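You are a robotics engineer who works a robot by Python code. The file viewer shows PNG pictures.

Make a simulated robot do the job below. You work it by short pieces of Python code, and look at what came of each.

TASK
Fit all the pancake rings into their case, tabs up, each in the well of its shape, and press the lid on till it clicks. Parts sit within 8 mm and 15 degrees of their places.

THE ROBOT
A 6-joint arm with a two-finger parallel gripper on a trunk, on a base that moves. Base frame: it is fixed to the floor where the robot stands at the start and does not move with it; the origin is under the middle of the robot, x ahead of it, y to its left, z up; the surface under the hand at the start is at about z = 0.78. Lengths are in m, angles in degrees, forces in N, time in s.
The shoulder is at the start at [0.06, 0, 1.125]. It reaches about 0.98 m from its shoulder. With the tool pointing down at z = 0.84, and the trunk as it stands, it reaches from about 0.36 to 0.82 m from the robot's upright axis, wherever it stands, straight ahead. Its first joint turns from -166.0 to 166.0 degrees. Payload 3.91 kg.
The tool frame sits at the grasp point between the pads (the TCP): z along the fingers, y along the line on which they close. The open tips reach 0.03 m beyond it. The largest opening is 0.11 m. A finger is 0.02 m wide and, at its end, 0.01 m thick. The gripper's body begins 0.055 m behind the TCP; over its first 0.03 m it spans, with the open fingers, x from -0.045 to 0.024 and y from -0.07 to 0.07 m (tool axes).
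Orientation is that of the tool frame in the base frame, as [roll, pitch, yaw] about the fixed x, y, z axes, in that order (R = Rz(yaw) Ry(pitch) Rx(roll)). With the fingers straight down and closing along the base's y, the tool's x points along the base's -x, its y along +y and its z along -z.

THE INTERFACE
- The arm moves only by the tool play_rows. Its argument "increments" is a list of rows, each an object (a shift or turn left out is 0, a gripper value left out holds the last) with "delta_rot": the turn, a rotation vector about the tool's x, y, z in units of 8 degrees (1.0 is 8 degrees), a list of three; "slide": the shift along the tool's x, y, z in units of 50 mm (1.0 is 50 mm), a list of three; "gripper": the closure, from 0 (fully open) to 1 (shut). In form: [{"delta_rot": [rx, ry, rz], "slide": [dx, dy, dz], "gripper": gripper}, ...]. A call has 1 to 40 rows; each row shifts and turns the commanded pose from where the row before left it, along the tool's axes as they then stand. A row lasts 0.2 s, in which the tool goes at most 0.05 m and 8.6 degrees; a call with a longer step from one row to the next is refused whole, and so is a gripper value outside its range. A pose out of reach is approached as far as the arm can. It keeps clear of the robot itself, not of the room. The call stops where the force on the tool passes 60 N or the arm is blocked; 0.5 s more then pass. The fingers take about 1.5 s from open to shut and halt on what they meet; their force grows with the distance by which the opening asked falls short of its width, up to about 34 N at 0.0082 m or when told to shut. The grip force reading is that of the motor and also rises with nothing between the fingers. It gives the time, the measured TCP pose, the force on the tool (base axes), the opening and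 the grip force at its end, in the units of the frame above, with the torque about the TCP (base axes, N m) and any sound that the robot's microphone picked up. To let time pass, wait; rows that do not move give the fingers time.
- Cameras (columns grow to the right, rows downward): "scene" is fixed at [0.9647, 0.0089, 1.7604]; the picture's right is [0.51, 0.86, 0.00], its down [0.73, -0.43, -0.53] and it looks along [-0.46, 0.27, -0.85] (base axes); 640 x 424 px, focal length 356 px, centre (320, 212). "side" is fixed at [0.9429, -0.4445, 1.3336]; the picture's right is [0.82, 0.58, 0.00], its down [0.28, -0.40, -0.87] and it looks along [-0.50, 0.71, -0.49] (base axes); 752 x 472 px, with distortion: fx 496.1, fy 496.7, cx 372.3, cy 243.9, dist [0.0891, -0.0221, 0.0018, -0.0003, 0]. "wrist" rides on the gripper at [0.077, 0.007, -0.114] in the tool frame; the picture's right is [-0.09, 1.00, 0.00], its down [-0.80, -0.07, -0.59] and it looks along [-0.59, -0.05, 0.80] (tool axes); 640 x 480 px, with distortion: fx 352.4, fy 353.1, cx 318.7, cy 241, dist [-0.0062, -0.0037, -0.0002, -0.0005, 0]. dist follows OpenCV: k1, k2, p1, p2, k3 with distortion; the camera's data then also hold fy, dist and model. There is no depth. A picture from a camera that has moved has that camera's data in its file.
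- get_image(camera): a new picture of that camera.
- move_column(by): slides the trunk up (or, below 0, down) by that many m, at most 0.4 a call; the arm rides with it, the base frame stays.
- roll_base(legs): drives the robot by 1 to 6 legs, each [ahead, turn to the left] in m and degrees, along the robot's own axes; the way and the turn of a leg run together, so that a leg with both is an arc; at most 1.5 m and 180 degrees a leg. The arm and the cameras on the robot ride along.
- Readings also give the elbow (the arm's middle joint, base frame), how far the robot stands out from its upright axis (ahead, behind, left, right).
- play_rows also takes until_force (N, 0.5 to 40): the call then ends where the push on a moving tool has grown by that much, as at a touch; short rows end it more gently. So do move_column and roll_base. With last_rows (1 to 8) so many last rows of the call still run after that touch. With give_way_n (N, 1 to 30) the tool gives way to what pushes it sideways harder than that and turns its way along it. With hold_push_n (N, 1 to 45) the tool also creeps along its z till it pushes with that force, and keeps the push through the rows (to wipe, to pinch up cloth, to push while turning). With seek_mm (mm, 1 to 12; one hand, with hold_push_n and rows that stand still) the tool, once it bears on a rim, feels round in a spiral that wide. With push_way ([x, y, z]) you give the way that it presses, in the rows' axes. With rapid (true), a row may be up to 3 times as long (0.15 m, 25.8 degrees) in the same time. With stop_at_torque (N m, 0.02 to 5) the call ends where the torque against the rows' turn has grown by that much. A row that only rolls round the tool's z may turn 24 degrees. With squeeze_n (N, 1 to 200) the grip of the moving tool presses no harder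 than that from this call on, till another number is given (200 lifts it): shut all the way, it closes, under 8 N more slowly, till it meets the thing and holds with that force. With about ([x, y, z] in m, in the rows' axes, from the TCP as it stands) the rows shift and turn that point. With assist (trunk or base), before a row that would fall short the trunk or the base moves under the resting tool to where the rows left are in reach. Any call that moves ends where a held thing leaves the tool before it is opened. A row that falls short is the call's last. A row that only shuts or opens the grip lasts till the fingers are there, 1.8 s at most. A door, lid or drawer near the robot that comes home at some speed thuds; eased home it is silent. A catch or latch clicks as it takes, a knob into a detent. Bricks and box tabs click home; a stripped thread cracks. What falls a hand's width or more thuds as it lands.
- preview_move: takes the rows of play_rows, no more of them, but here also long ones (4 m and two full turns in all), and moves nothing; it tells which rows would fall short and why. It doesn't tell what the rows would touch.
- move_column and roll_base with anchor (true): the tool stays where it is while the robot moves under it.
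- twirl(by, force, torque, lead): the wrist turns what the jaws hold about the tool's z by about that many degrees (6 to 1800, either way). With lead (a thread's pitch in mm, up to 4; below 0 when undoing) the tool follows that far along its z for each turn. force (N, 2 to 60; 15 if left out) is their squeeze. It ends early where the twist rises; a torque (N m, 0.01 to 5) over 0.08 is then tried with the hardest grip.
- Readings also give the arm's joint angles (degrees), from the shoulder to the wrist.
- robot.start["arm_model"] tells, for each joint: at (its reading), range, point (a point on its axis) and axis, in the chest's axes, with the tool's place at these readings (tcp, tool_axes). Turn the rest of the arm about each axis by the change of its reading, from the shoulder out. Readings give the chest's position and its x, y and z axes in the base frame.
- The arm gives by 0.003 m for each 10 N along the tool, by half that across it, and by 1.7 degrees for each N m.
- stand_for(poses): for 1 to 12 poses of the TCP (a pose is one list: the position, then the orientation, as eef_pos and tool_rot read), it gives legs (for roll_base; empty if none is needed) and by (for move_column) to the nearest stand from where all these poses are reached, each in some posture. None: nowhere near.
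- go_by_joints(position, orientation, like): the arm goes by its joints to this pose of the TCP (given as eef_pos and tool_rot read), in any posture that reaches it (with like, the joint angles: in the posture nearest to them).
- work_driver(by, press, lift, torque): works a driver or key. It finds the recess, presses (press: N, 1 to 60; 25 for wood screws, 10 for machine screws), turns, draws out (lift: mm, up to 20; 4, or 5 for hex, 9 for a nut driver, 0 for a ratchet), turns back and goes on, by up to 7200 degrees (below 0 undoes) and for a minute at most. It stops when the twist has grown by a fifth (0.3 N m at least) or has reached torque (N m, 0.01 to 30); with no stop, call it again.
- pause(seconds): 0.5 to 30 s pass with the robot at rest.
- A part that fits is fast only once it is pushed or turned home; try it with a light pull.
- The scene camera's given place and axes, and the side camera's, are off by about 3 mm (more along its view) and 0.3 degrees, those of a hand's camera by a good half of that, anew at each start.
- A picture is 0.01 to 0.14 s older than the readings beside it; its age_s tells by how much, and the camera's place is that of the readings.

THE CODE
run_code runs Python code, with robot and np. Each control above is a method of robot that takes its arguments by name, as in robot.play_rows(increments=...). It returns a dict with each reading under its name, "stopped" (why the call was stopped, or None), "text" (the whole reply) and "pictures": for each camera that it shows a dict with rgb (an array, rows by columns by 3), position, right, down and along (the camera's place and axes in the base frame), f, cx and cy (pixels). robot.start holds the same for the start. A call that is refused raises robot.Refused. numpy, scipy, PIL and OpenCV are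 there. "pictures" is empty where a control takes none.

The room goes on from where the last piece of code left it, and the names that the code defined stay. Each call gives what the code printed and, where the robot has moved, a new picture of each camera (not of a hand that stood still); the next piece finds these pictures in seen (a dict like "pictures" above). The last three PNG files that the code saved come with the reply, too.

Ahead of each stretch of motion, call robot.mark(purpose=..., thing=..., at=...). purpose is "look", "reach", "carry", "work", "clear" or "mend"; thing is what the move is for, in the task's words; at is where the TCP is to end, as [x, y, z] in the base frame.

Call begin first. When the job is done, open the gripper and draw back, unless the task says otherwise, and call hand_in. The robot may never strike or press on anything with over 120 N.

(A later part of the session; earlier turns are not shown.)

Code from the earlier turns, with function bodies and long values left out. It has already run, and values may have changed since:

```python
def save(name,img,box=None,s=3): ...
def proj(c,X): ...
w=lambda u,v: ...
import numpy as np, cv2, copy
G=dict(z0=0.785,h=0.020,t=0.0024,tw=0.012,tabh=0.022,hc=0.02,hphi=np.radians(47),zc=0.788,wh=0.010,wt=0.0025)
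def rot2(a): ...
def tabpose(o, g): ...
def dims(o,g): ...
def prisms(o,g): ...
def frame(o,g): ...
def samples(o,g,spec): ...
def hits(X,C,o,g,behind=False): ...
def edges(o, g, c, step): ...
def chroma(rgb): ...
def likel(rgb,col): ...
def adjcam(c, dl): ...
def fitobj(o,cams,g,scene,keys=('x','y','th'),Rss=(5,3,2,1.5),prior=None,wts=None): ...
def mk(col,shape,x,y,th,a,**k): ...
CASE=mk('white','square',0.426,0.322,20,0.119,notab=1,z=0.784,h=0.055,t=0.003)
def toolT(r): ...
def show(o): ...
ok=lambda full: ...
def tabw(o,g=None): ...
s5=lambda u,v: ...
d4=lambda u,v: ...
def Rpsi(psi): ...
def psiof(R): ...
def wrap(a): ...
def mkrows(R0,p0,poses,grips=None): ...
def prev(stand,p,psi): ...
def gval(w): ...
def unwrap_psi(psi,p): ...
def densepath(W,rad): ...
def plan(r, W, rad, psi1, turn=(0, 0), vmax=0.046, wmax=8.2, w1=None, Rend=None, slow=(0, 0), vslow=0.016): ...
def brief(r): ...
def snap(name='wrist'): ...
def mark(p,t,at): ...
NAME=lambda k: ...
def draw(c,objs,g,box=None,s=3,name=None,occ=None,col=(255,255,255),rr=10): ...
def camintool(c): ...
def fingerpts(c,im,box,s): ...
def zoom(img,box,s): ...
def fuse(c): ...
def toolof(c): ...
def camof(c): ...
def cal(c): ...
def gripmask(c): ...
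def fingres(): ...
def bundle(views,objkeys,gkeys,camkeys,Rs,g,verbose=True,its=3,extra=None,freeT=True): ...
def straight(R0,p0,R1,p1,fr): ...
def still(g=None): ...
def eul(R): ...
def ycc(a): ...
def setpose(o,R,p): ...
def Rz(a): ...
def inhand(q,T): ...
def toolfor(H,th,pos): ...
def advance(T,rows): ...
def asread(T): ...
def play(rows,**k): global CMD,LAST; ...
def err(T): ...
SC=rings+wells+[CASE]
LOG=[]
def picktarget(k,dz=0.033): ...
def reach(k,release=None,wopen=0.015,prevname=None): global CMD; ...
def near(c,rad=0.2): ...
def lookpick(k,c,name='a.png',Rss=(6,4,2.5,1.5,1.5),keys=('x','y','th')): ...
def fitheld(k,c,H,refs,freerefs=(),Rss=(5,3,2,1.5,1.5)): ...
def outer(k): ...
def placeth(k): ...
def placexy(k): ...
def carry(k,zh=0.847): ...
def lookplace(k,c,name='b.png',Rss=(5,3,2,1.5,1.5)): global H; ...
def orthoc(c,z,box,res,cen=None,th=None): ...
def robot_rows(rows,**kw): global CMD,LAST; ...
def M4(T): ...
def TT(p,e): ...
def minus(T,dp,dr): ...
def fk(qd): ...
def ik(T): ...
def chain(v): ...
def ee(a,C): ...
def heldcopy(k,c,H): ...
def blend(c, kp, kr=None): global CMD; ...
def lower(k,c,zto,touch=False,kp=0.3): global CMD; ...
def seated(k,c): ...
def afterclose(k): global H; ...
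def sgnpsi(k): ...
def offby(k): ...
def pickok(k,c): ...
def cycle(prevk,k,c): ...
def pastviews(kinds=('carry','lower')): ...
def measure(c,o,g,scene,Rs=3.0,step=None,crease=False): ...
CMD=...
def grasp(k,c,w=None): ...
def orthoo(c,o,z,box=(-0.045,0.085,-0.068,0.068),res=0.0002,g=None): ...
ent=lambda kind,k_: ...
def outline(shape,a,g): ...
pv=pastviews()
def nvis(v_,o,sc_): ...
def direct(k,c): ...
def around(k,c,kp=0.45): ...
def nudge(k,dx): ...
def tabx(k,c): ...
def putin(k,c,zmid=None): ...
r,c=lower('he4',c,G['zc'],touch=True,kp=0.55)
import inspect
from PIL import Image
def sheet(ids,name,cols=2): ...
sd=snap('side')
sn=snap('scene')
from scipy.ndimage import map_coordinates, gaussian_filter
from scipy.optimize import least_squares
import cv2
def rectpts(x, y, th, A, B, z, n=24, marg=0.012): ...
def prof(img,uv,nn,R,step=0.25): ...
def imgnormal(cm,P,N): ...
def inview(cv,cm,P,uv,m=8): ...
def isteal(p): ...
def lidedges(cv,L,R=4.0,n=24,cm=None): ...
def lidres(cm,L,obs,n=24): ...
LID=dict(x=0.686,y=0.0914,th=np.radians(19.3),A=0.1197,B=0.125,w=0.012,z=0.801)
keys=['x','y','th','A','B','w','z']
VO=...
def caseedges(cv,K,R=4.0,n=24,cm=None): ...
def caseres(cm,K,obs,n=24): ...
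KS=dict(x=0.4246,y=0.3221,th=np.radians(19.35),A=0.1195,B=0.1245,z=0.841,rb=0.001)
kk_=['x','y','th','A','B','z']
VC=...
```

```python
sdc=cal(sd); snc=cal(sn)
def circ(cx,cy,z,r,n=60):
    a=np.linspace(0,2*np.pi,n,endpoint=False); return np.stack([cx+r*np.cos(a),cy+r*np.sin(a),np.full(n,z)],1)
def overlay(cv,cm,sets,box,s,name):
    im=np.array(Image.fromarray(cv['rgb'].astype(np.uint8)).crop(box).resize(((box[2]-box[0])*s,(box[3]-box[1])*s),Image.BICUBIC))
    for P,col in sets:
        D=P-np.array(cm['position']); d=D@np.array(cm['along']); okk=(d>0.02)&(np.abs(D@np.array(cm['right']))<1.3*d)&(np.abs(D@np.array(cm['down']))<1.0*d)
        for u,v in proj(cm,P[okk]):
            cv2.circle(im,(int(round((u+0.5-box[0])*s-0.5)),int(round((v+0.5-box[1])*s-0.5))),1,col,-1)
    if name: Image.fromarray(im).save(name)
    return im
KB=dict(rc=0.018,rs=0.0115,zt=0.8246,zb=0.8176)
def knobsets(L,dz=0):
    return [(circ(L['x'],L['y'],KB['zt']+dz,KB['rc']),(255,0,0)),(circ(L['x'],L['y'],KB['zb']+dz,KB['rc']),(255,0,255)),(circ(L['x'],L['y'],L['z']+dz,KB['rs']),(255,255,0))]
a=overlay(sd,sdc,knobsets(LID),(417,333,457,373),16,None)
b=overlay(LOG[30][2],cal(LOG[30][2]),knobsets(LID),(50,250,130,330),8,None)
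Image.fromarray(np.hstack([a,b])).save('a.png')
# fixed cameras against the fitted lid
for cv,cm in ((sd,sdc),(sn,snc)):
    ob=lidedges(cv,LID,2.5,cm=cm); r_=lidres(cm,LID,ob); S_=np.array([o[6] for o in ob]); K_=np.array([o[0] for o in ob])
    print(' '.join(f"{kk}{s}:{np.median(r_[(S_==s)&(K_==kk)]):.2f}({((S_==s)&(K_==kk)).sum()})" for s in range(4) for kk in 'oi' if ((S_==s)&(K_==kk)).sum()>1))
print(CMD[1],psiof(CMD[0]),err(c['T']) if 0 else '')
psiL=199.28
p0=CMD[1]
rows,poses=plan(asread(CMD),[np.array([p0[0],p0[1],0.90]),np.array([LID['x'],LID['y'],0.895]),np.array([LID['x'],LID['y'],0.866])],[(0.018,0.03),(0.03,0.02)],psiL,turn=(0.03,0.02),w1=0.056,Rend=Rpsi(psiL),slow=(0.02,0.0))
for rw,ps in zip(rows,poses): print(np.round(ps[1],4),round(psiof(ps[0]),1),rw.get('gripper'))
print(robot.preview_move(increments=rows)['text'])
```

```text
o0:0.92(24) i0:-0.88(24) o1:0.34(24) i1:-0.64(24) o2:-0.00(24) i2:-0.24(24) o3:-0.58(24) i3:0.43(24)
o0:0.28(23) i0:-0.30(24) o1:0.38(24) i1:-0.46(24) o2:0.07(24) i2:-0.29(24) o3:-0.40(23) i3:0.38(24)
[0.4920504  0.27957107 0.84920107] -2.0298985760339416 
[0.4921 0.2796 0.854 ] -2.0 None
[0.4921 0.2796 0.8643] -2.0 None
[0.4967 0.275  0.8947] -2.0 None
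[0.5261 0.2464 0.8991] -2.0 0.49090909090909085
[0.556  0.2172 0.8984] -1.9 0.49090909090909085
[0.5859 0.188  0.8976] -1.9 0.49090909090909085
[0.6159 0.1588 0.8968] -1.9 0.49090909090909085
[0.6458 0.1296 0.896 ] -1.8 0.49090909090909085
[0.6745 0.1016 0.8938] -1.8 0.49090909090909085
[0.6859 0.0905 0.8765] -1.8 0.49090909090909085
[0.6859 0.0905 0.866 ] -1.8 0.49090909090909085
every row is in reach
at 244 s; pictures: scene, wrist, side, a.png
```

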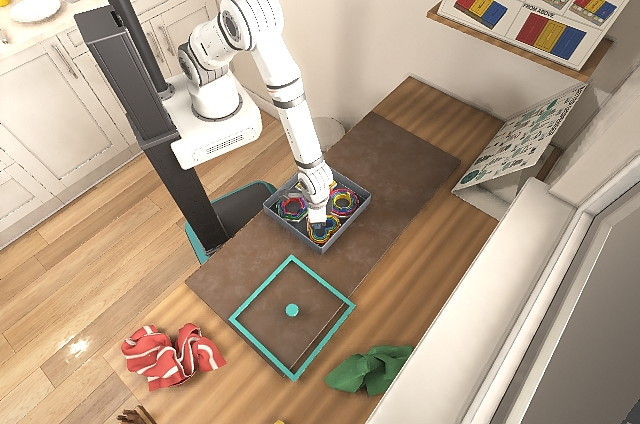

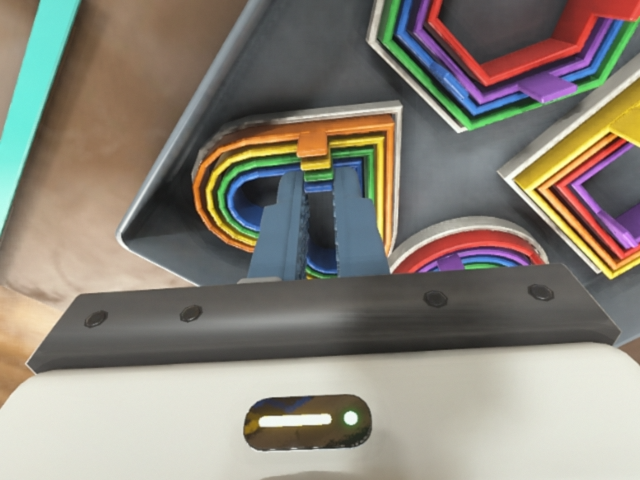

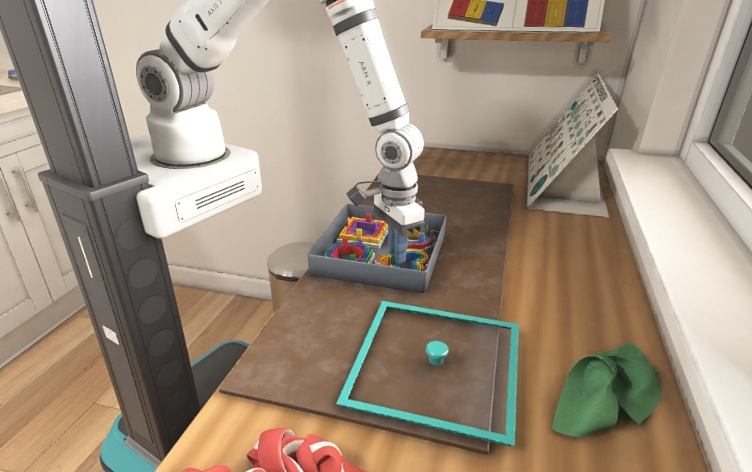

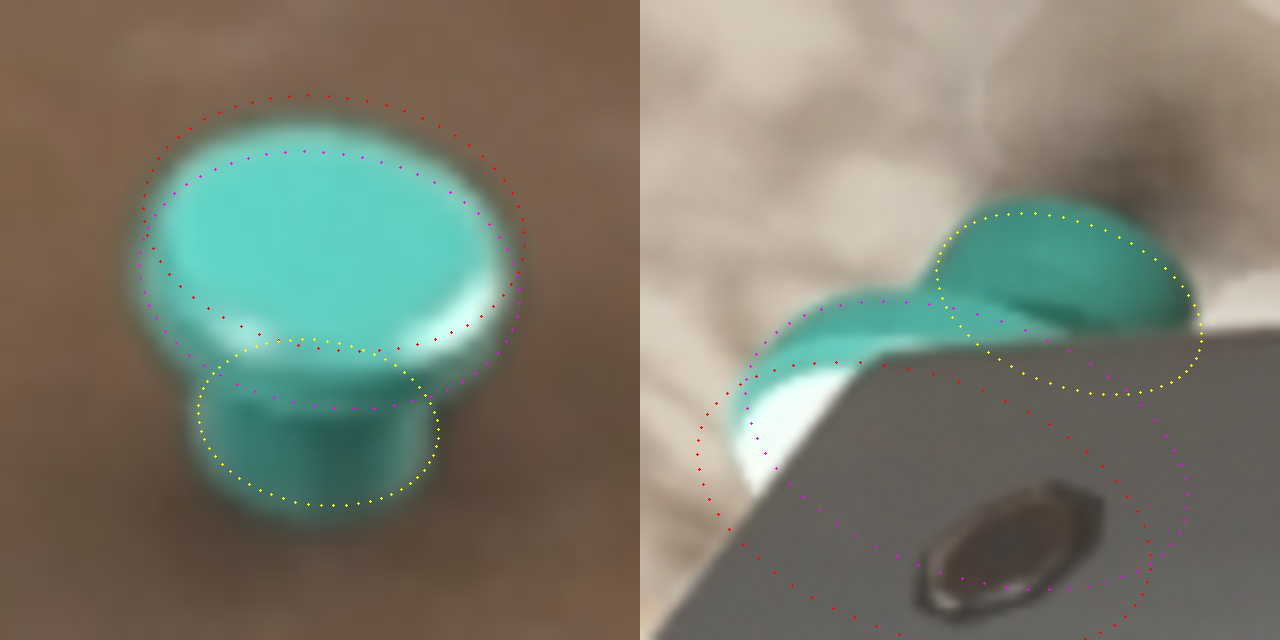

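```python
KB=dict(rc=0.018,rs=0.0115,zt=0.8236,zb=0.8166)
psiL=np.radians(199.28)
rows,poses=plan(asread(CMD),[np.array([p0[0],p0[1],0.902]),np.array([LID['x'],LID['y'],0.895]),np.array([LID['x'],LID['y'],0.866])],[(0.018,0.03),(0.03,0.02)],psiL,turn=(0.04,0.02),w1=0.056,Rend=Rpsi(psiL),slow=(0.02,0.0))
for rw,ps in zip(rows,poses): print(np.round(ps[1],4),round(np.degrees(psiof(ps[0]))%360,1),rw.get('gripper'),np.round(rw['delta_rot'],2))
print(robot.preview_move(increments=rows)['text'])
print(np.round(poses[-1][0],3))
```

```text
[0.4921 0.2796 0.8541] 243.7 None [0. 0. 0.]
[0.4921 0.2796 0.8646] 243.7 None [0. 0. 0.]
[0.4967 0.275  0.8967] 242.7 None [0.   0.   0.13]
[0.5268 0.2457 0.9007] 236.9 0.49090909090909085 [0.   0.   0.72]
[0.5572 0.216  0.8996] 229.6 0.49090909090909085 [-0.    0.01  0.92]
[0.5859 0.1881 0.8986] 222.0 0.49090909090909085 [-0.    0.01  0.95]
[0.6143 0.1603 0.8976] 214.3 0.49090909090909085 [-0.    0.01  0.95]
[0.6446 0.1307 0.8965] 206.9 0.49090909090909085 [-0.    0.    0.93]
[0.674  0.1021 0.8941] 201.1 0.49090909090909085 [-0.    0.    0.73]
[0.6859 0.0905 0.8767] 199.3 0.49090909090909085 [-0.    0.    0.23]
[0.6859 0.0905 0.866 ] 199.3 0.49090909090909085 [0. 0. 0.]
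every row is in reach
[[-0.944 -0.33  -0.   ]
 [-0.33   0.944  0.   ]
 [ 0.     0.    -1.   ]]
at 244 s; pictures: scene, wrist, side
```

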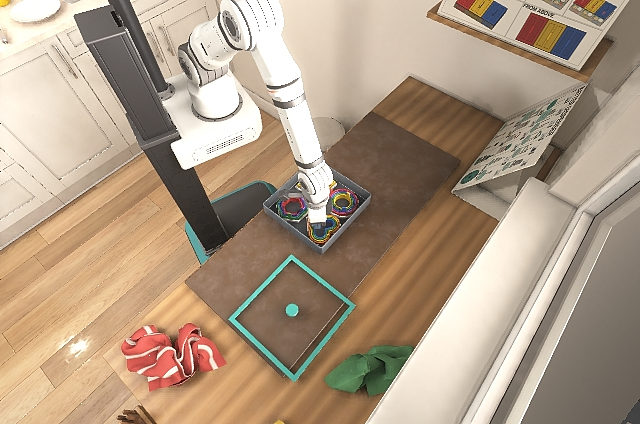

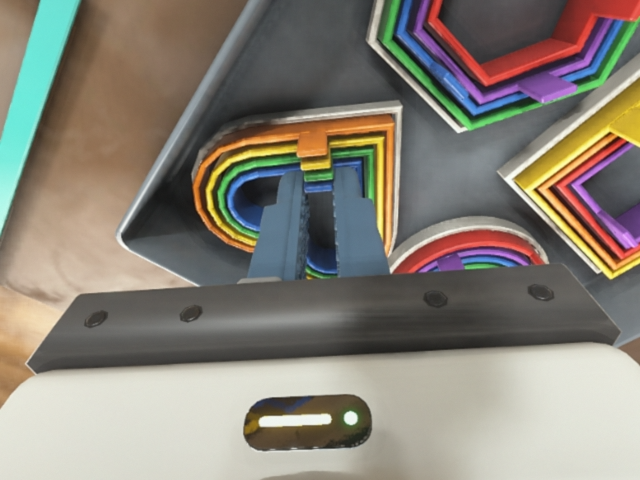

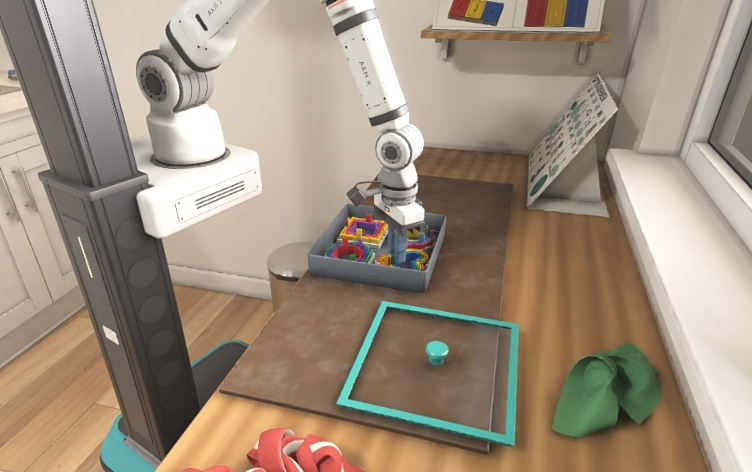

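```python
mark('clear',NAME('he4'),CMD[1]); play([still(gval(0.018))])
mark('reach','lid',poses[-1][1]); r=play(rows)
c=snap('wrist'); print(err(toolof(c)) if 0 else '', np.round(toolof(c)[1],4), np.round(CMD[1],4))
def lidsets(L,dz=0,n=40):
    return [(rectpts(L['x'],L['y'],L['th'],L['A'],L['B'],L['z']+dz,n,0)[0],(255,0,0)),(rectpts(L['x'],L['y'],L['th'],L['A']-L['w'],L['B']-L['w'],L['z']+dz,n,0)[0],(255,0,0))]
overlay(c,cal(c),lidsets(LID)+knobsets(LID),(0,0,640,330),2,'a.png');
```

```text
t 244.8 pos [0.4923, 0.2798, 0.8483] rot [-179.9, 0.2, -116.3] F [0.2, 0.1, 0.6] w 0.0182 gf 0.0 stopped None J7 -53.3 []
t 247.4 pos [0.6872, 0.0878, 0.864] rot [180.0, -0.3, -160.5] F [0.8, 0.3, 0.4] w 0.0562 gf 0.0 stopped None J7 -27.7 []
Traceback (most recent call last):
  File "code74", line 3, in <module>
    c=snap('wrist'); print(err(toolof(c)) if 0 else '', np.round(toolof(c)[1],4), np.round(CMD[1],4))
                                                                 ~~~~~~^^^
KeyError: 'T0'
at 247 s; pictures: scene, wrist, side
```

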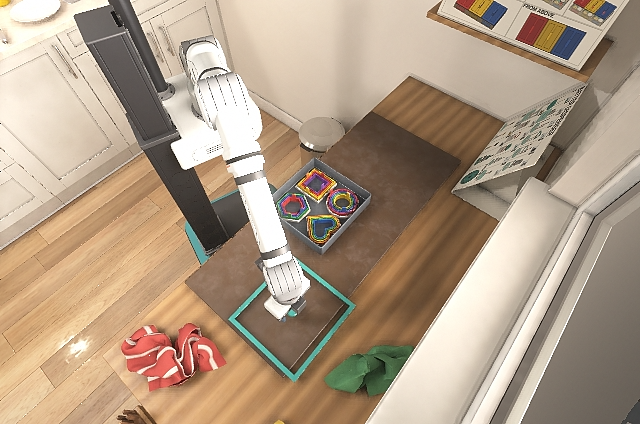

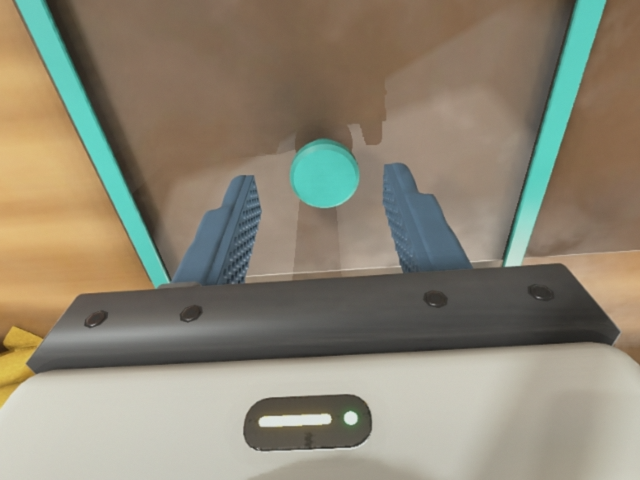

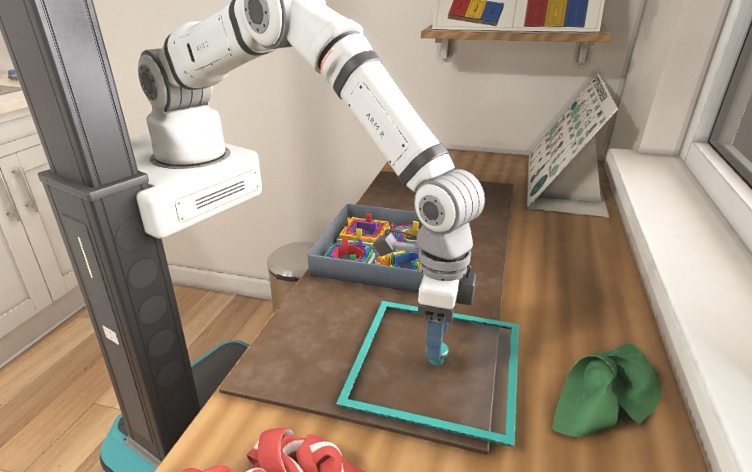

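```python
cm=cal(c); print(err(toolof(c)), np.round(toolof(c)[1],4), np.round(CMD[1],4))
def lidsets(L,dz=0,n=40):
    return [(rectpts(L['x'],L['y'],L['th'],L['A'],L['B'],L['z']+dz,n,0)[0],(255,0,0)),(rectpts(L['x'],L['y'],L['th'],L['A']-L['w'],L['B']-L['w'],L['z']+dz,n,0)[0],(255,0,0))]
overlay(c,cm,lidsets(LID)+knobsets(LID),(0,0,640,330),2,'a.png')
overlay(c,cm,knobsets(LID),(275,120,375,220),10,'b.png')
ob=lidedges(c,LID,4,cm=cm); r_=lidres(cm,LID,ob); S_=np.array([o[6] for o in ob]); K_=np.array([o[0] for o in ob])
print(' '.join(f"{kk}{s}:{np.median(r_[(S_==s)&(K_==kk)]):.2f}({((S_==s)&(K_==kk)).sum()})" for s in range(4) for kk in 'oi' if ((S_==s)&(K_==kk)).sum()>1))
LOG.append(('reach','lid',c,CMD))
sd2=snap('side'); sn2=snap('scene')
save('c.png',sn2['rgb'],(255,150,385,260),9)
```

```text
err mm [ 0.8 -2.6 -1.3] deg [-0.08  0.23  0.17] [0.6868 0.0879 0.8647] [0.6859 0.0905 0.866 ]
o1:1.29(12) i1:-1.50(13) o3:-1.20(15) i3:0.70(15)
at 247 s; pictures: a.png, b.png, c.png
```

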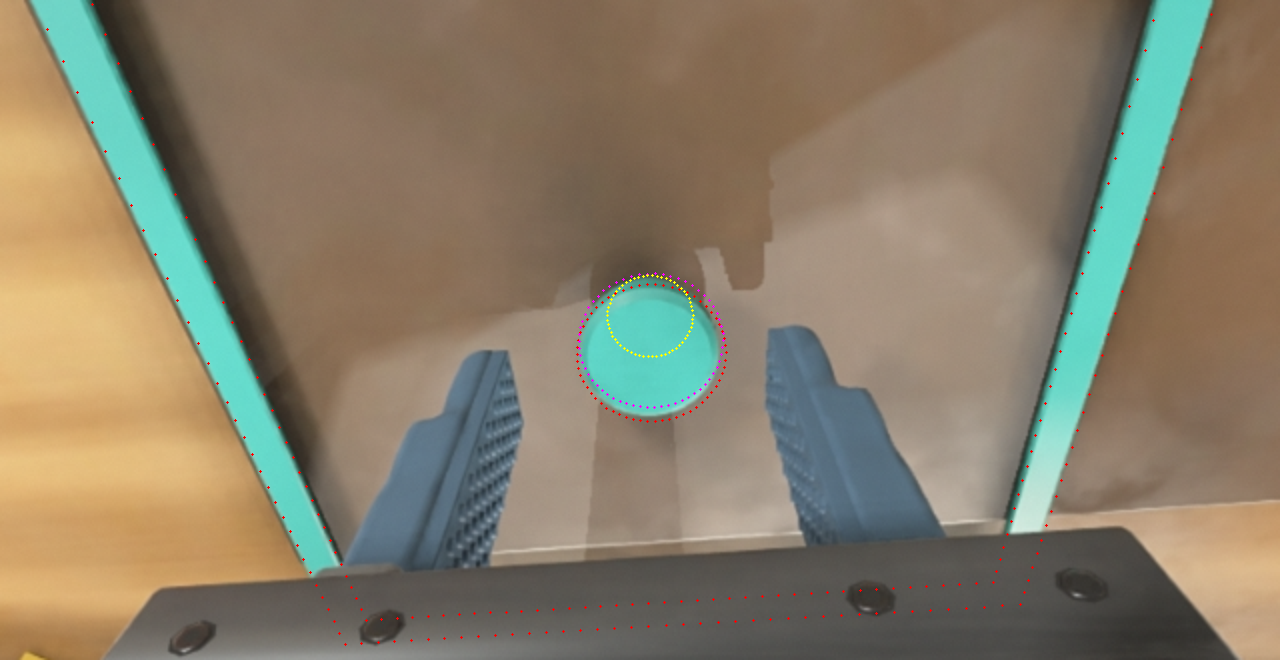

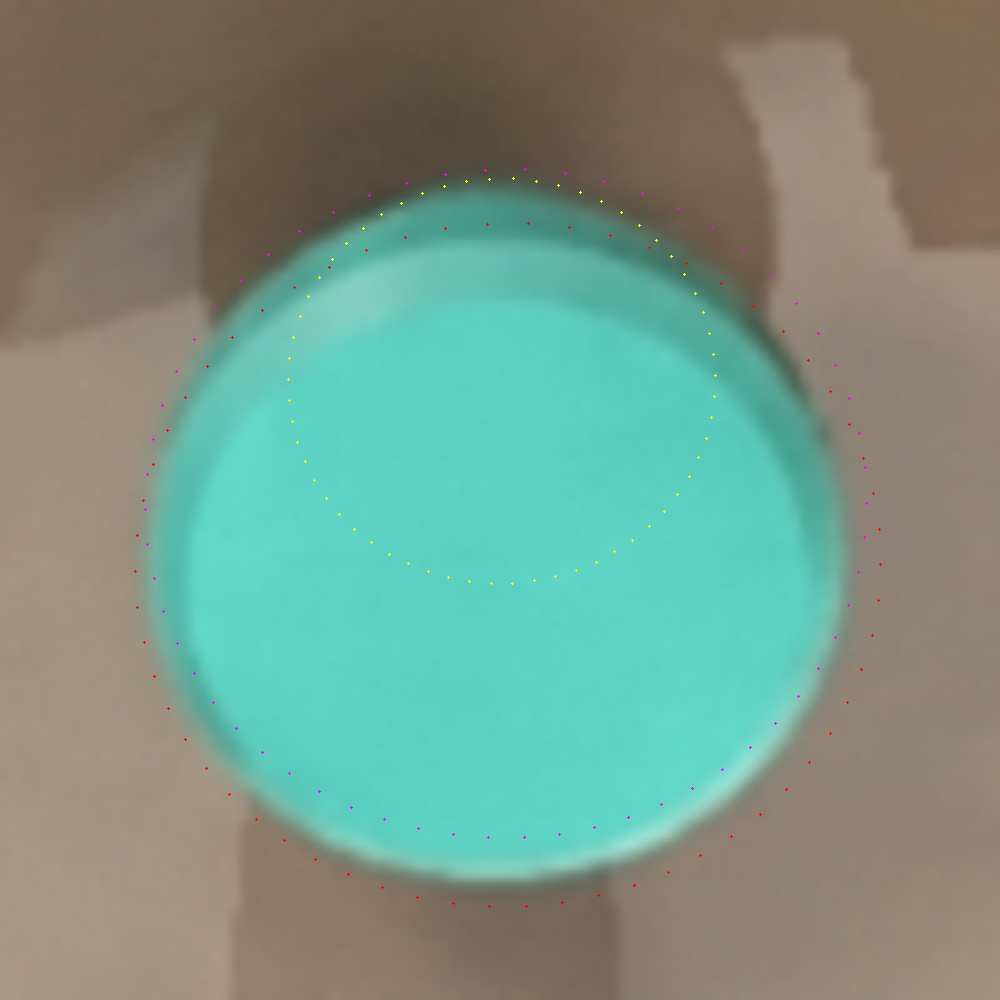

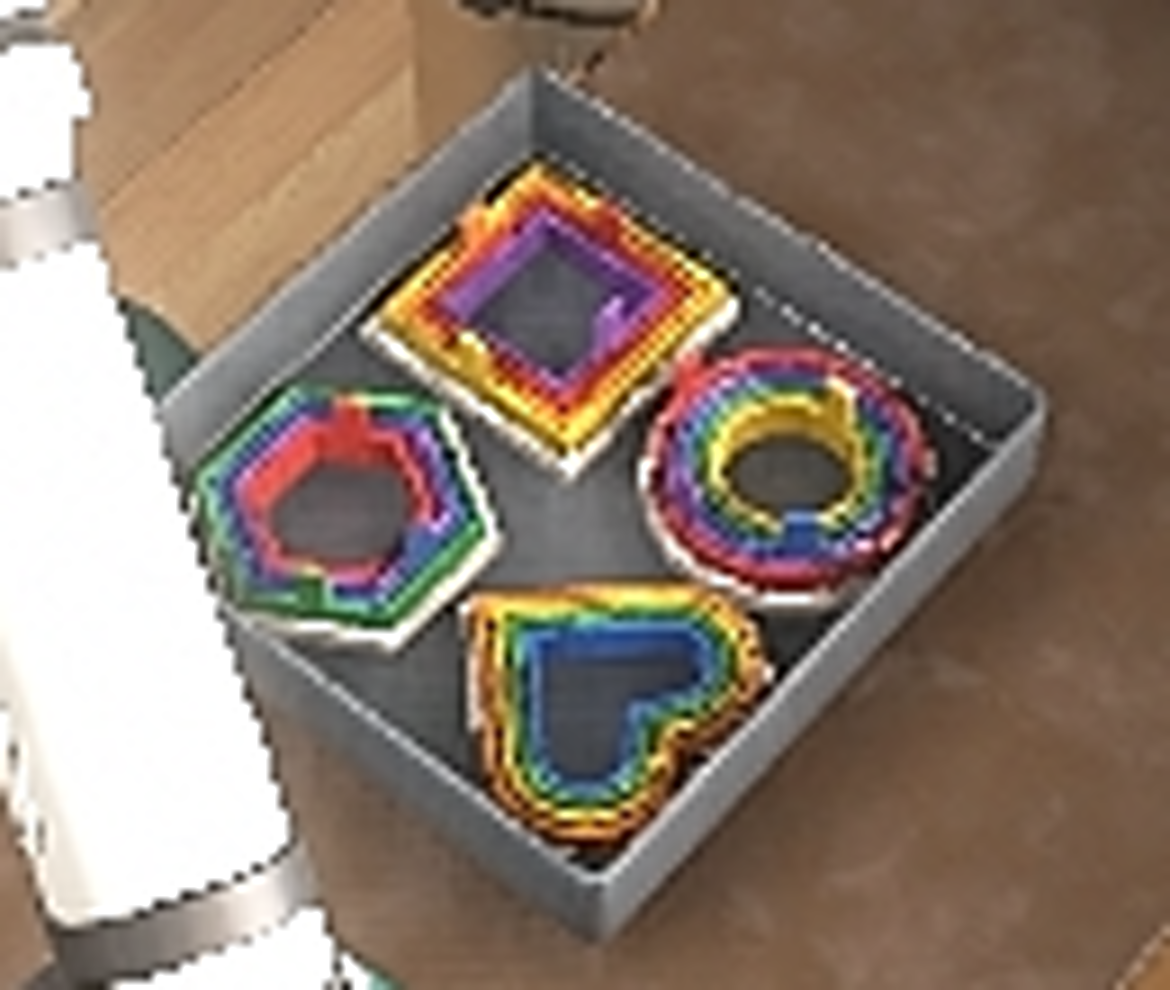

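```python
KB=dict(rc=0.0174,rs=0.0115,zt=0.8236,zb=0.8166)
c['dT']=np.array(c['dT'],float); c['dT'][:2]+=0.0005*np.array([-np.sin(LID['th']),np.cos(LID['th'])])
blend(c,0.3,0.2)
pT=np.array([LID['x'],LID['y'],0.8330])
rows=mkrows(CMD[0],CMD[1],straight(CMD[0],CMD[1],Rpsi(psiL),pT,[(0.7,0.4),(1,0.78),(1,1)]),[None,gval(0.046),gval(0.046)])
mark('reach','lid',pT)
r=play(rows+[still(1.0)],squeeze_n=200)
c=snap('wrist'); cm=cal(c); print(err(toolof(c)), np.round(toolof(c)[1],4)); LOG.append(('grasp','lid',c,CMD))
overlay(c,cm,lidsets(LID)+knobsets(LID),(0,0,640,330),2,'a.png')
ob=lidedges(c,LID,5,cm=cm); r_=lidres(cm,LID,ob); S_=np.array([o[6] for o in ob]); K_=np.array([o[0] for o in ob])
print(' '.join(f"{kk}{s}:{np.median(r_[(S_==s)&(K_==kk)]):.2f}({((S_==s)&(K_==kk)).sum()})" for s in range(4) for kk in 'oi' if ((S_==s)&(K_==kk)).sum()>1))
```

```text
t 249.3 pos [0.6857, 0.0914, 0.8327] rot [179.9, -0.2, -160.8] F [-1.0, -1.2, 1.2] w 0.0334 gf 34.6 stopped None J7 -27.1 []
err mm [ 0.2  0.8 -0.6] deg [-0.06  0.15 -0.14] [0.6862 0.0913 0.8324]
o1:-0.88(8) i1:1.07(12) o3:1.72(8) i3:-1.86(12)
at 249 s; pictures: scene, wrist, side, a.png
```

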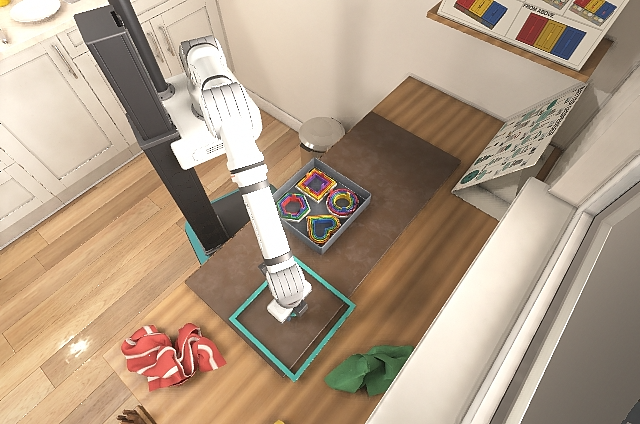

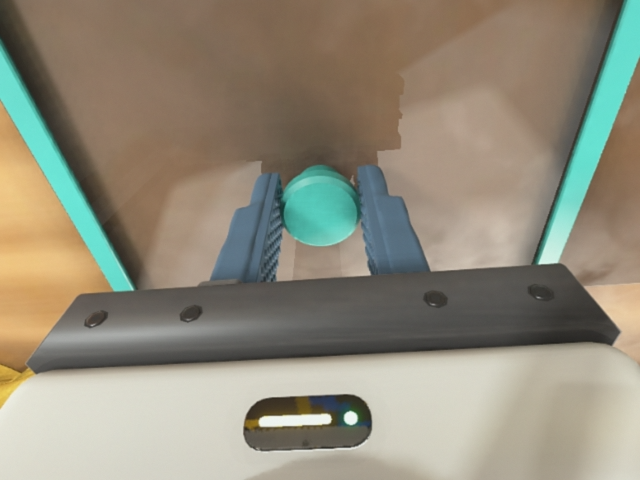

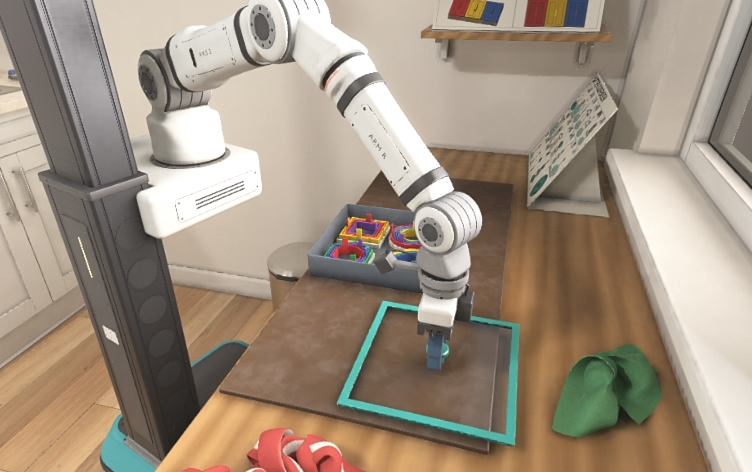

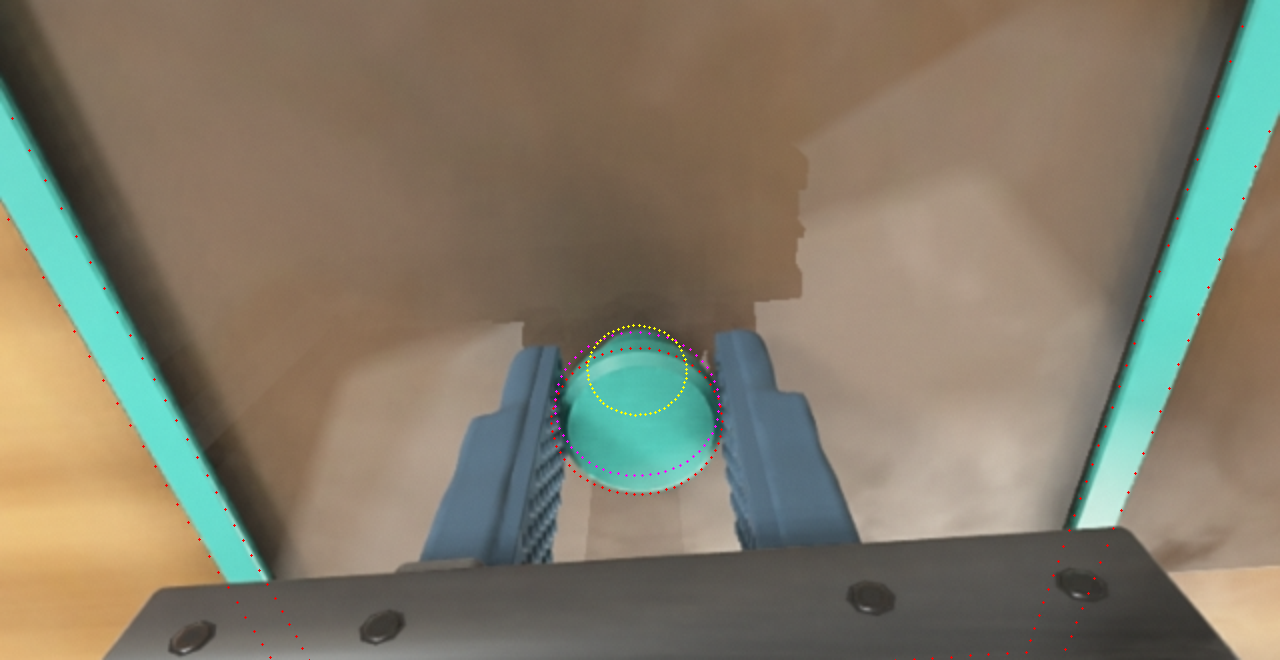

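```python
from scipy.spatial.transform import Rotation as Rot
def lidlocal(kind,n=24):
    w=0 if kind=='o' else LID['w']
    P,N,S=rectpts(0,0,0,LID['A']-w,LID['B']-w,0,n=n,marg=0.004); return P,N*(1 if kind=='o' else -1),S
def lidobs6(cv,cm,T,R=4.0,n=48):
    img=cv['rgb'].astype(float); obs=[]
    for kind in 'oi':
        Pl,Nl,S=lidlocal(kind,n); P=Pl@T[0].T+T[1]; N=Nl@T[0].T
        uv,nn=imgnormal(cm,P,N); ok=inview(cv,cm,P,uv)
        Dv=np.array(cm['position'])-P; facing=(Dv*N).sum(1)/np.linalg.norm(Dv,axis=1)
        idx=np.where(ok)[0]
        if not len(idx): continue
        s,pr=prof(img,uv[idx],nn[idx],R)
        for j,i in enumerate(idx):
            p=pr[j]; g=np.gradient(p,axis=0)/0.25
            sc=-(g[:,1]+g[:,2])/2 if facing[i]>0.05 else -((g[:,1]+g[:,2])/2-0.7*g[:,0])
            sc=np.convolve(sc,np.ones(3)/3,'same'); m=np.argmax(sc)
            if m<4 or m>len(s)-5 or sc[m]<12 or not isteal(p[max(m-7,0)]): continue
            a,b=max(m-5,0),min(m+6,len(s)); wt=np.clip(sc[a:b]-0.3*sc[m],0,None); so=(wt*s[a:b]).sum()/wt.sum()
            obs.append((Pl[i],uv[i]+so*nn[i],nn[i],kind,S[i]))
    return obs
def res6(cm,T,obs):
    P=np.array([o[0] for o in obs])@T[0].T+T[1]
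    return ((proj(cm,P)-np.array([o[1] for o in obs]))*np.array([o[2] for o in obs])).sum(1)
def knobobs(cv,cm,T,R=4.0):
    # far silhouette of the cap's top edge (picture's lower side) and near silhouette of the stem's foot
    img=cv['rgb'].astype(float); obs=[]
    d=T[0].T@(np.array(cm['position'])-T[1]); a0=np.arctan2(d[1],d[0])
    for zz,rr,angs in ((0.0225,0.0170,a0+np.pi+np.linspace(-0.7,0.7,15)),):
        Nl=np.stack([np.cos(angs),np.sin(angs),0*angs],1); Pl=Nl*rr+[0,0,zz]
        P=Pl@T[0].T+T[1]; uv,nn=imgnormal(cm,P,Nl@T[0].T); s,pr=prof(img,uv,nn,R)
        for j in range(len(P)):
            g=np.gradient(pr[j],axis=0)/0.25; sc=np.convolve(-((g[:,1]+g[:,2])/2-0.3*g[:,0]),np.ones(3)/3,'same'); m=np.argmax(sc)
            if m<4 or m>len(s)-5 or sc[m]<10: continue
            a,b=max(m-5,0),min(m+6,len(s)); wt=np.clip(sc[a:b]-0.3*sc[m],0,None); so=(wt*s[a:b]).sum()/wt.sum()
            obs.append((Pl[j],uv[j]+so*nn[j],nn[j],'k',9))
    return obs
def summ(cm,T,ob):
    r_=res6(cm,T,ob); key=np.array([o[3]+str(o[4]) for o in ob])
    return ' '.join(f"{k_}:{np.median(r_[key==k_]):.2f}({(key==k_).sum()})" for k_ in sorted(set(key)))
TL0=(Rot.from_euler('z',LID['th']).as_matrix(),np.array([LID['x'],LID['y'],LID['z']]))
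# tune the fixed cameras on the lid at rest
def tweak(cm,rv,dp=np.zeros(3)):
    Q=Rot.from_rotvec(rv).as_matrix(); o=dict(cm)
    for k_ in('right','down','along'): o[k_]=Q@np.array(cm[k_])
    o['position']=np.array(cm['position'])+dp; return o
FX={}
for nm,cv in (('side',sd),('scene',sn)):
    cm0=cal(cv); ob=lidobs6(cv,cm0,TL0,2.5)
    s_=least_squares(lambda p:np.concatenate([res6(tweak(cm0,p[:3],p[3:]),TL0,ob),p[:3]/0.005*2,p[3:]/0.002*2]),np.zeros(6),loss='soft_l1',f_scale=0.5,x_scale=0.001)
    FX[nm]=tweak(cm0,s_.x[:3],s_.x[3:]); print(nm,np.round(s_.x*1e3,2),summ(FX[nm],TL0,ob))
def fitlid(T,views,Rs=(5,3,2.5),prior=(0.02,0.003)):
    T0=T
    for R in Rs:
        OB=[(cm_,lidobs6(cv,cm_,T,R if cv['name']=='wrist' else min(R,3))+(knobobs(cv,cm_,T,R) if cv['name']=='wrist' else [])) for cv,cm_ in views]
        OB=[x for x in OB if len(x[1])]
        mk=lambda p:(Rot.from_rotvec(p[:3]).as_matrix()@T0[0],T0[1]+p[3:])
        s_=least_squares(lambda p:np.concatenate([res6(cm_,mk(p),ob) for cm_,ob in OB]+[p[:3]/prior[0],p[3:]/prior[1]]),np.zeros(6),loss='soft_l1',f_scale=0.5,x_scale=0.001)
        T=mk(s_.x)
    for cm_,ob in OB: print('  ',summ(cm_,T,ob))
    print('  lid',np.round(T[1],4),'rpy',np.round(Rot.from_matrix(T[0]).as_euler('xyz',degrees=True),2))
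    return T
cprev=ent('reach','lid'); cprev=cprev[2] if isinstance(cprev,tuple) else cprev
print('before grip'); fitlid(TL0,[(cprev,cal(cprev))])
sd3=snap('side'); sn3=snap('scene')
print('fixed only'); TLf=fitlid(TL0,[(sd3,FX['side']),(sn3,FX['scene'])])
print('wrist only'); TLw=fitlid(TL0,[(c,cal(c))])
Tt=toolof(c); INH=(Tt[0].T@TLw[0],Tt[0].T@(TLw[1]-Tt[1])); print(np.round(INH[1]*1e3,2),np.round(Rot.from_matrix(INH[0]).as_euler('xyz',degrees=True),2))
```

```text
side [-2.4  -1.69  0.27  0.73 -0.22  4.63] i0:-0.06(48) i1:-0.13(48) i2:-0.23(48) i3:-0.11(48) o0:0.08(48) o1:-0.21(48) o2:-0.06(48) o3:-0.16(48)
scene [ 0.52  0.11 -0.62  0.46  0.22  2.11] i0:-0.16(48) i1:0.03(48) i2:-0.28(48) i3:0.03(48) o0:0.10(47) o1:-0.08(48) o2:0.02(48) o3:-0.06(47)
before grip
Traceback (most recent call last):
  File "code78", line 64, in <module>
    print('before grip'); fitlid(TL0,[(cprev,cal(cprev))])
                                             ~~~^^^^^^^
TypeError: list indices must be integers or slices, not str
at 249 s; pictures: none, as the robot has not moved
```

```python
cprev=LOG[-2][2]
print('before grip'); fitlid(TL0,[(cprev,cal(cprev))])
sd3=snap('side'); sn3=snap('scene')
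print('fixed only'); TLf=fitlid(TL0,[(sd3,FX['side']),(sn3,FX['scene'])])
print('wrist only'); TLw=fitlid(TL0,[(c,cal(c))])
Tt=toolof(c); INH=(Tt[0].T@TLw[0],Tt[0].T@(TLw[1]-Tt[1])); print(np.round(INH[1]*1e3,2),np.round(Rot.from_matrix(INH[0]).as_euler('xyz',degrees=True),2))
INHf=(Tt[0].T@TLf[0],Tt[0].T@(TLf[1]-Tt[1])); print(np.round(INHf[1]*1e3,2),np.round(Rot.from_matrix(INHf[0]).as_euler('xyz',degrees=True),2))
```

```text
before grip
   i1:-0.09(26) i3:-0.12(31) k9:-0.01(15) o1:-0.14(25) o3:-0.20(30)
  lid [0.6862 0.0905 0.7995] rpy [-0.11  0.13 19.2 ]
fixed only
   i0:0.06(48) i1:-0.11(27) i2:-0.17(48) i3:-0.19(48) o0:0.04(48) o1:-0.04(29) o2:-0.08(48) o3:-0.11(48)
   i0:-0.11(48) i1:0.09(45) i2:-0.20(27) i3:0.04(48) o0:0.01(48) o1:-0.07(46) o2:0.02(27) o3:-0.07(48)
  lid [0.6862 0.0914 0.7997] rpy [ 0.09 -0.15 19.06]
wrist only
   i1:-0.00(19) i3:-0.01(23) k9:-0.03(15) o1:0.01(17) o3:0.01(18)
  lid [0.6868 0.0915 0.7993] rpy [ 0.02  0.14 19.16]
[-0.82 -0.04 33.05] [-179.97    0.02  179.99]
[-0.18  0.08 32.66] [-179.9     0.31 -179.92]
at 249 s; pictures: none, as the robot has not moved
```

```python
INH=(Rot.from_euler('xyz',[180,0.0,180],degrees=True).as_matrix(),np.array([-0.0005,0,0.0329]))
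def toolforlid(ztop,inh=None,dxy=(0,0)):
    inh=inh or INH
    Rl=Rot.from_euler('z',KS['th']).as_matrix(); Rt=Rl@inh[0].T
    return Rt,np.array([KS['x']+dxy[0],KS['y']+dxy[1],ztop])-Rt@inh[1]
Rt,pt=toolforlid(0.8585); p0=CMD[1]
rows,poses=plan(asread(CMD),[np.array([p0[0],p0[1],0.915]),np.array([pt[0],pt[1],0.915]),pt],[(0.03,0.03),(0.035,0.018)],psiof(Rt),turn=(0.04,0.02),vmax=0.04,Rend=Rt,slow=(0.015,0.025))
for rw,ps in zip(rows,poses): print(np.round(ps[1],4),round(np.degrees(psiof(ps[0]))%360,1),rw.get('gripper'))
t_=robot.preview_move(increments=rows)['text']; print(t_)
assert 'every row is in reach' in t_
mark('carry','lid',pt); r=play(rows)
c=snap('wrist'); cm=cal(c); print(err(toolof(c)), np.round(toolof(c)[1],4)); LOG.append(('carry','lid',c,CMD))
sd4=snap('side'); sn4=snap('scene')
def lidof(Tt,inh=None):
    inh=inh or INH; return (Tt[0]@inh[0],Tt[1]+Tt[0]@inh[1])
TLp=lidof(toolof(c))
print('wrist only'); TLw=fitlid(TLp,[(c,cal(c))])
print('fixed only'); TLf=fitlid(TLp,[(sd4,FX['side']),(sn4,FX['scene'])])
```

```text
[0.6859 0.0905 0.838 ] 199.3 None
[0.6859 0.0905 0.8509] 199.3 None
[0.6858 0.0906 0.8894] 199.3 None
[0.6679 0.1064 0.9147] 199.3 None
[0.6391 0.1319 0.915 ] 199.3 None
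[0.6103 0.1573 0.915 ] 199.3 None
[0.5815 0.1828 0.915 ] 199.3 None
[0.5528 0.2083 0.915 ] 199.3 None
[0.524  0.2337 0.915 ] 199.3 None
[0.4952 0.2592 0.915 ] 199.3 None
[0.4664 0.2847 0.915 ] 199.3 None
[0.4377 0.3101 0.9135] 199.3 None
[0.4258 0.3206 0.9043] 199.3 None
[0.4244 0.3218 0.8952] 199.3 None
[0.4244 0.3218 0.8914] 199.3 None
every row is in reach
t 252.6 pos [0.4247, 0.3235, 0.8904] rot [179.8, -0.2, -160.8] F [0.1, -1.2, -1.0] w 0.0334 gf 34.0 stopped None J7 -1.0 []
err mm [0.  1.7 0.4] deg [ 0.01  0.18 -0.2 ] [0.4244 0.3236 0.8918]
wrist only
   i1:-0.30(25) i3:-0.17(25) k9:0.03(15) o1:-0.64(15) o3:-0.25(18)
  lid [0.4256 0.3237 0.8584] rpy [ 0.09 -0.31 19.47]
fixed only
   i0:-0.11(48) i1:-0.31(39) i2:-0.39(48) i3:-0.30(48) o0:0.06(47) o1:-0.23(40) o2:-0.18(48) o3:-0.14(48)
   i0:-0.13(48) i1:0.03(29) i2:-0.30(38) i3:-0.03(48) o0:-0.02(48) o1:-0.18(29) o2:-0.10(37) o3:-0.17(48)
  lid [0.4246 0.3245 0.8594] rpy [-0.05 -0.3  19.01]
at 253 s; pictures: scene, wrist, side
```

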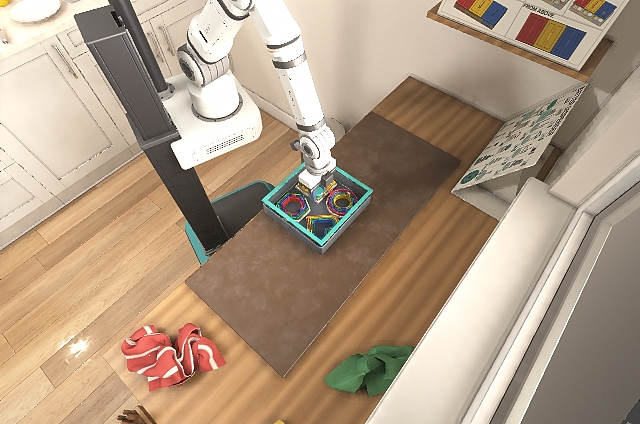

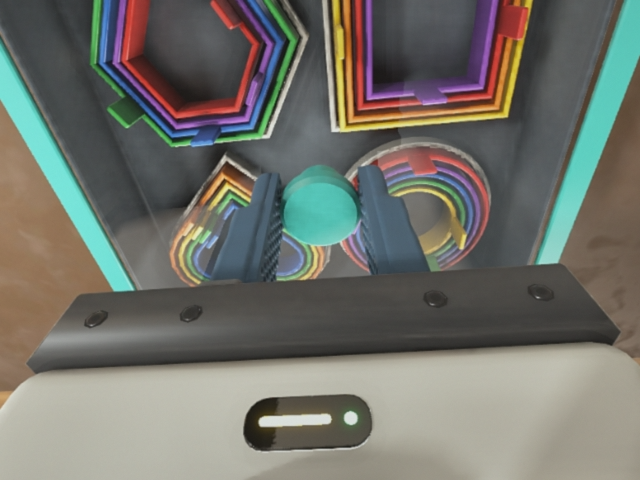

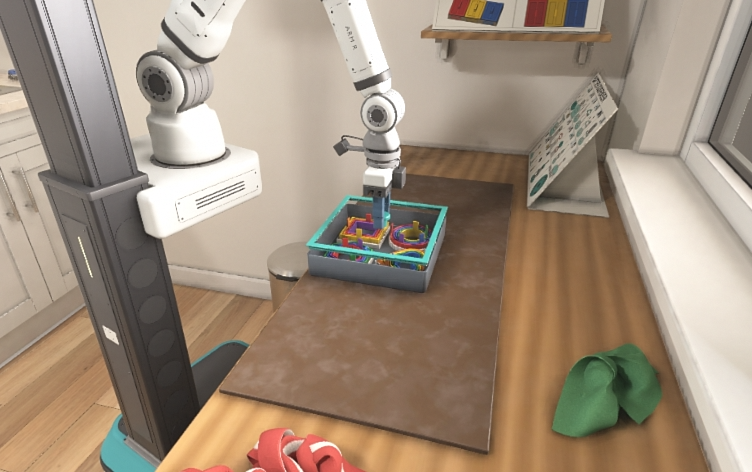

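```python
pv=pastviews()
print(len(pv),type(pv[-1]),[type(x).__name__ for x in pv[-2]])
for x in pv[-2][1:]: print(list(x.keys()) if isinstance(x,dict) else x if not isinstance(x,list) else [ (y if isinstance(y,str) else type(y).__name__) for y in x])
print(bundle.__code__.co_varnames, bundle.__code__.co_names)
print(list(SC.keys()) if isinstance(SC,dict) else len(SC))
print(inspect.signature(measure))
```

```text
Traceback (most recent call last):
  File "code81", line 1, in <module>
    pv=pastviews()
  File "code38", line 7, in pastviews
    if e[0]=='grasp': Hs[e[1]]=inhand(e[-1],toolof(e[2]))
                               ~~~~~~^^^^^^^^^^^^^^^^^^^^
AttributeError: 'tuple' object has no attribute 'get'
at 253 s; pictures: none, as the robot has not moved
```

```python
LOGL=[e for e in LOG if e[1]=='lid']; LOG[:]=[e for e in LOG if e[1]!='lid']
pv=pastviews()
print(len(pv),type(pv[-1]),[type(x).__name__ for x in pv[-2]])
for x in pv[-2][1:]: print(list(x.keys()) if isinstance(x,dict) else x if not isinstance(x,list) else [ (y if isinstance(y,str) else type(y).__name__) for y in x])
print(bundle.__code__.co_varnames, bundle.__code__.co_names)
print(list(SC.keys()) if isinstance(SC,dict) else len(SC))
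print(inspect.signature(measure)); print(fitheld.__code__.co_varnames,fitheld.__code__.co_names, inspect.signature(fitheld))
```

```text
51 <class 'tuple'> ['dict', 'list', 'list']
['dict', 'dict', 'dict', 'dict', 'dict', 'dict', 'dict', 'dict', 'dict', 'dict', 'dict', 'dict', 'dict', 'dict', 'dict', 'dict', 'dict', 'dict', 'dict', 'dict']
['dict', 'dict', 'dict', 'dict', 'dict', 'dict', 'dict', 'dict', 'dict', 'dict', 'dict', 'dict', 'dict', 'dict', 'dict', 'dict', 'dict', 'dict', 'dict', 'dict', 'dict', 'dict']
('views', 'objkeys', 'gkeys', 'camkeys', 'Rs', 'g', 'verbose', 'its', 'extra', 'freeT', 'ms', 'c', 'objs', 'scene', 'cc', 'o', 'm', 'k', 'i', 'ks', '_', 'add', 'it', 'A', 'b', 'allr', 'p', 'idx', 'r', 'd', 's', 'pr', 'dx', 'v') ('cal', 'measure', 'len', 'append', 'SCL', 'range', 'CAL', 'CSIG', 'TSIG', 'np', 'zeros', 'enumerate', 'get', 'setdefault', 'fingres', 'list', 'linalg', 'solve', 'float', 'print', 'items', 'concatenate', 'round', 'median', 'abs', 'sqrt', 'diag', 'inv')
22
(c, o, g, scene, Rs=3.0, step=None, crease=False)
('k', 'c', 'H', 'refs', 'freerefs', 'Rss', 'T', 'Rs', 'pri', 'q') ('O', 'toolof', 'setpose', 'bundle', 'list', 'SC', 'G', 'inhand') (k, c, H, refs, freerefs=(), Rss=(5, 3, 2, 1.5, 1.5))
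at 253 s; pictures: none, as the robot has not moved
```

```python
def refine(c,Rs=(4,3,2,1.5),name='a.png'):
    cm=cal(c); im=c['rgb'].astype(float)
    tl=(isteal(im)&(im[...,2]>im[...,1]-45)).astype(np.uint8)
    tl=cv2.morphologyEx(tl,cv2.MORPH_OPEN,np.ones((5,5),np.uint8))
    tl[160:255,275:368]=1
    m0=c['mask'].copy(); c['mask']=m0|(cv2.dilate(tl,np.ones((7,7),np.uint8))>0)
    objs=[o for o in SC if o is not CASE and o.get('shape')!='rect']
    for R in Rs: bundle([(c,objs,SC)],[],[],[],R,G,verbose=(R==Rs[-1]))
    print('dT',np.round(np.array(c['dT'])*1e3,2))
    if name: draw(cal(c),objs,G,(0,0,640,300),2,name)
    c['mask']=m0
refine(c)
Tt=toolof(c); print(err(Tt),np.round(Tt[1],4))
def offs(TL):
    d=Rot.from_euler('z',-KS['th']).as_matrix()@(TL[1]-[KS['x'],KS['y'],KS['z']]); e=Rot.from_matrix(Rot.from_euler('z',-KS['th']).as_matrix()@TL[0]).as_euler('xyz',degrees=True)
    return f"lid-case u,v,z mm {np.round(d*1e3,2)} rpy {np.round(e,2)}"
TLw=fitlid(lidof(Tt),[(c,cal(c))],prior=(0.005,0.001)); print(offs(TLw)); print(offs(lidof(Tt))); print(offs(TLf))
print(np.round(Tt[0].T@(TLw[1]-Tt[1])*1e3,2),np.round(Rot.from_matrix(Tt[0].T@TLw[0]).as_euler('xyz',degrees=True),2))
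def casesets(): return [(rectpts(KS['x'],KS['y'],KS['th'],KS['A'],KS['B'],KS['z'],40,0)[0],(255,255,0)),(rectpts(KS['x'],KS['y'],KS['th'],KS['A'],KS['B'],G['z0'],40,0)[0],(255,0,255))]
def lidsets6(T): return [(lidlocal(k_,40)[0]@T[0].T+T[1],(255,0,0)) for k_ in 'oi']
overlay(sd4,FX['side'],casesets()+lidsets6(TLf),(295,185,455,300),8,'b.png')
save('c.png',sd4['rgb'],(295,185,455,300),8)
```

```text
1.5 {'wrist': (2232, 0.29)}
dT [-0.58 -0.43  0.42 -0.34  0.03  0.23]
err mm [-0.6  1.3  0.8] deg [-0.    0.18 -0.19] [0.4238 0.3231 0.8922]
   i1:-0.35(25) i3:-0.17(25) k9:0.02(15) o1:-0.66(15) o3:-0.24(18)
  lid [0.425  0.3233 0.8588] rpy [ 0.06 -0.26 19.46]
lid-case u,v,z mm [ 0.55  1.2  19.33] rpy [ 0.06 -0.26  0.15]
lid-case u,v,z mm [-0.21  1.45 19.86] rpy [ 0.06  0.17 -0.19]
lid-case u,v,z mm [ 0.54  2.43 19.95] rpy [-0.05 -0.3  -0.3 ]
[-1.26 -0.25 33.42] [180.     0.44 179.66]
at 253 s; pictures: a.png, b.png, c.png
```

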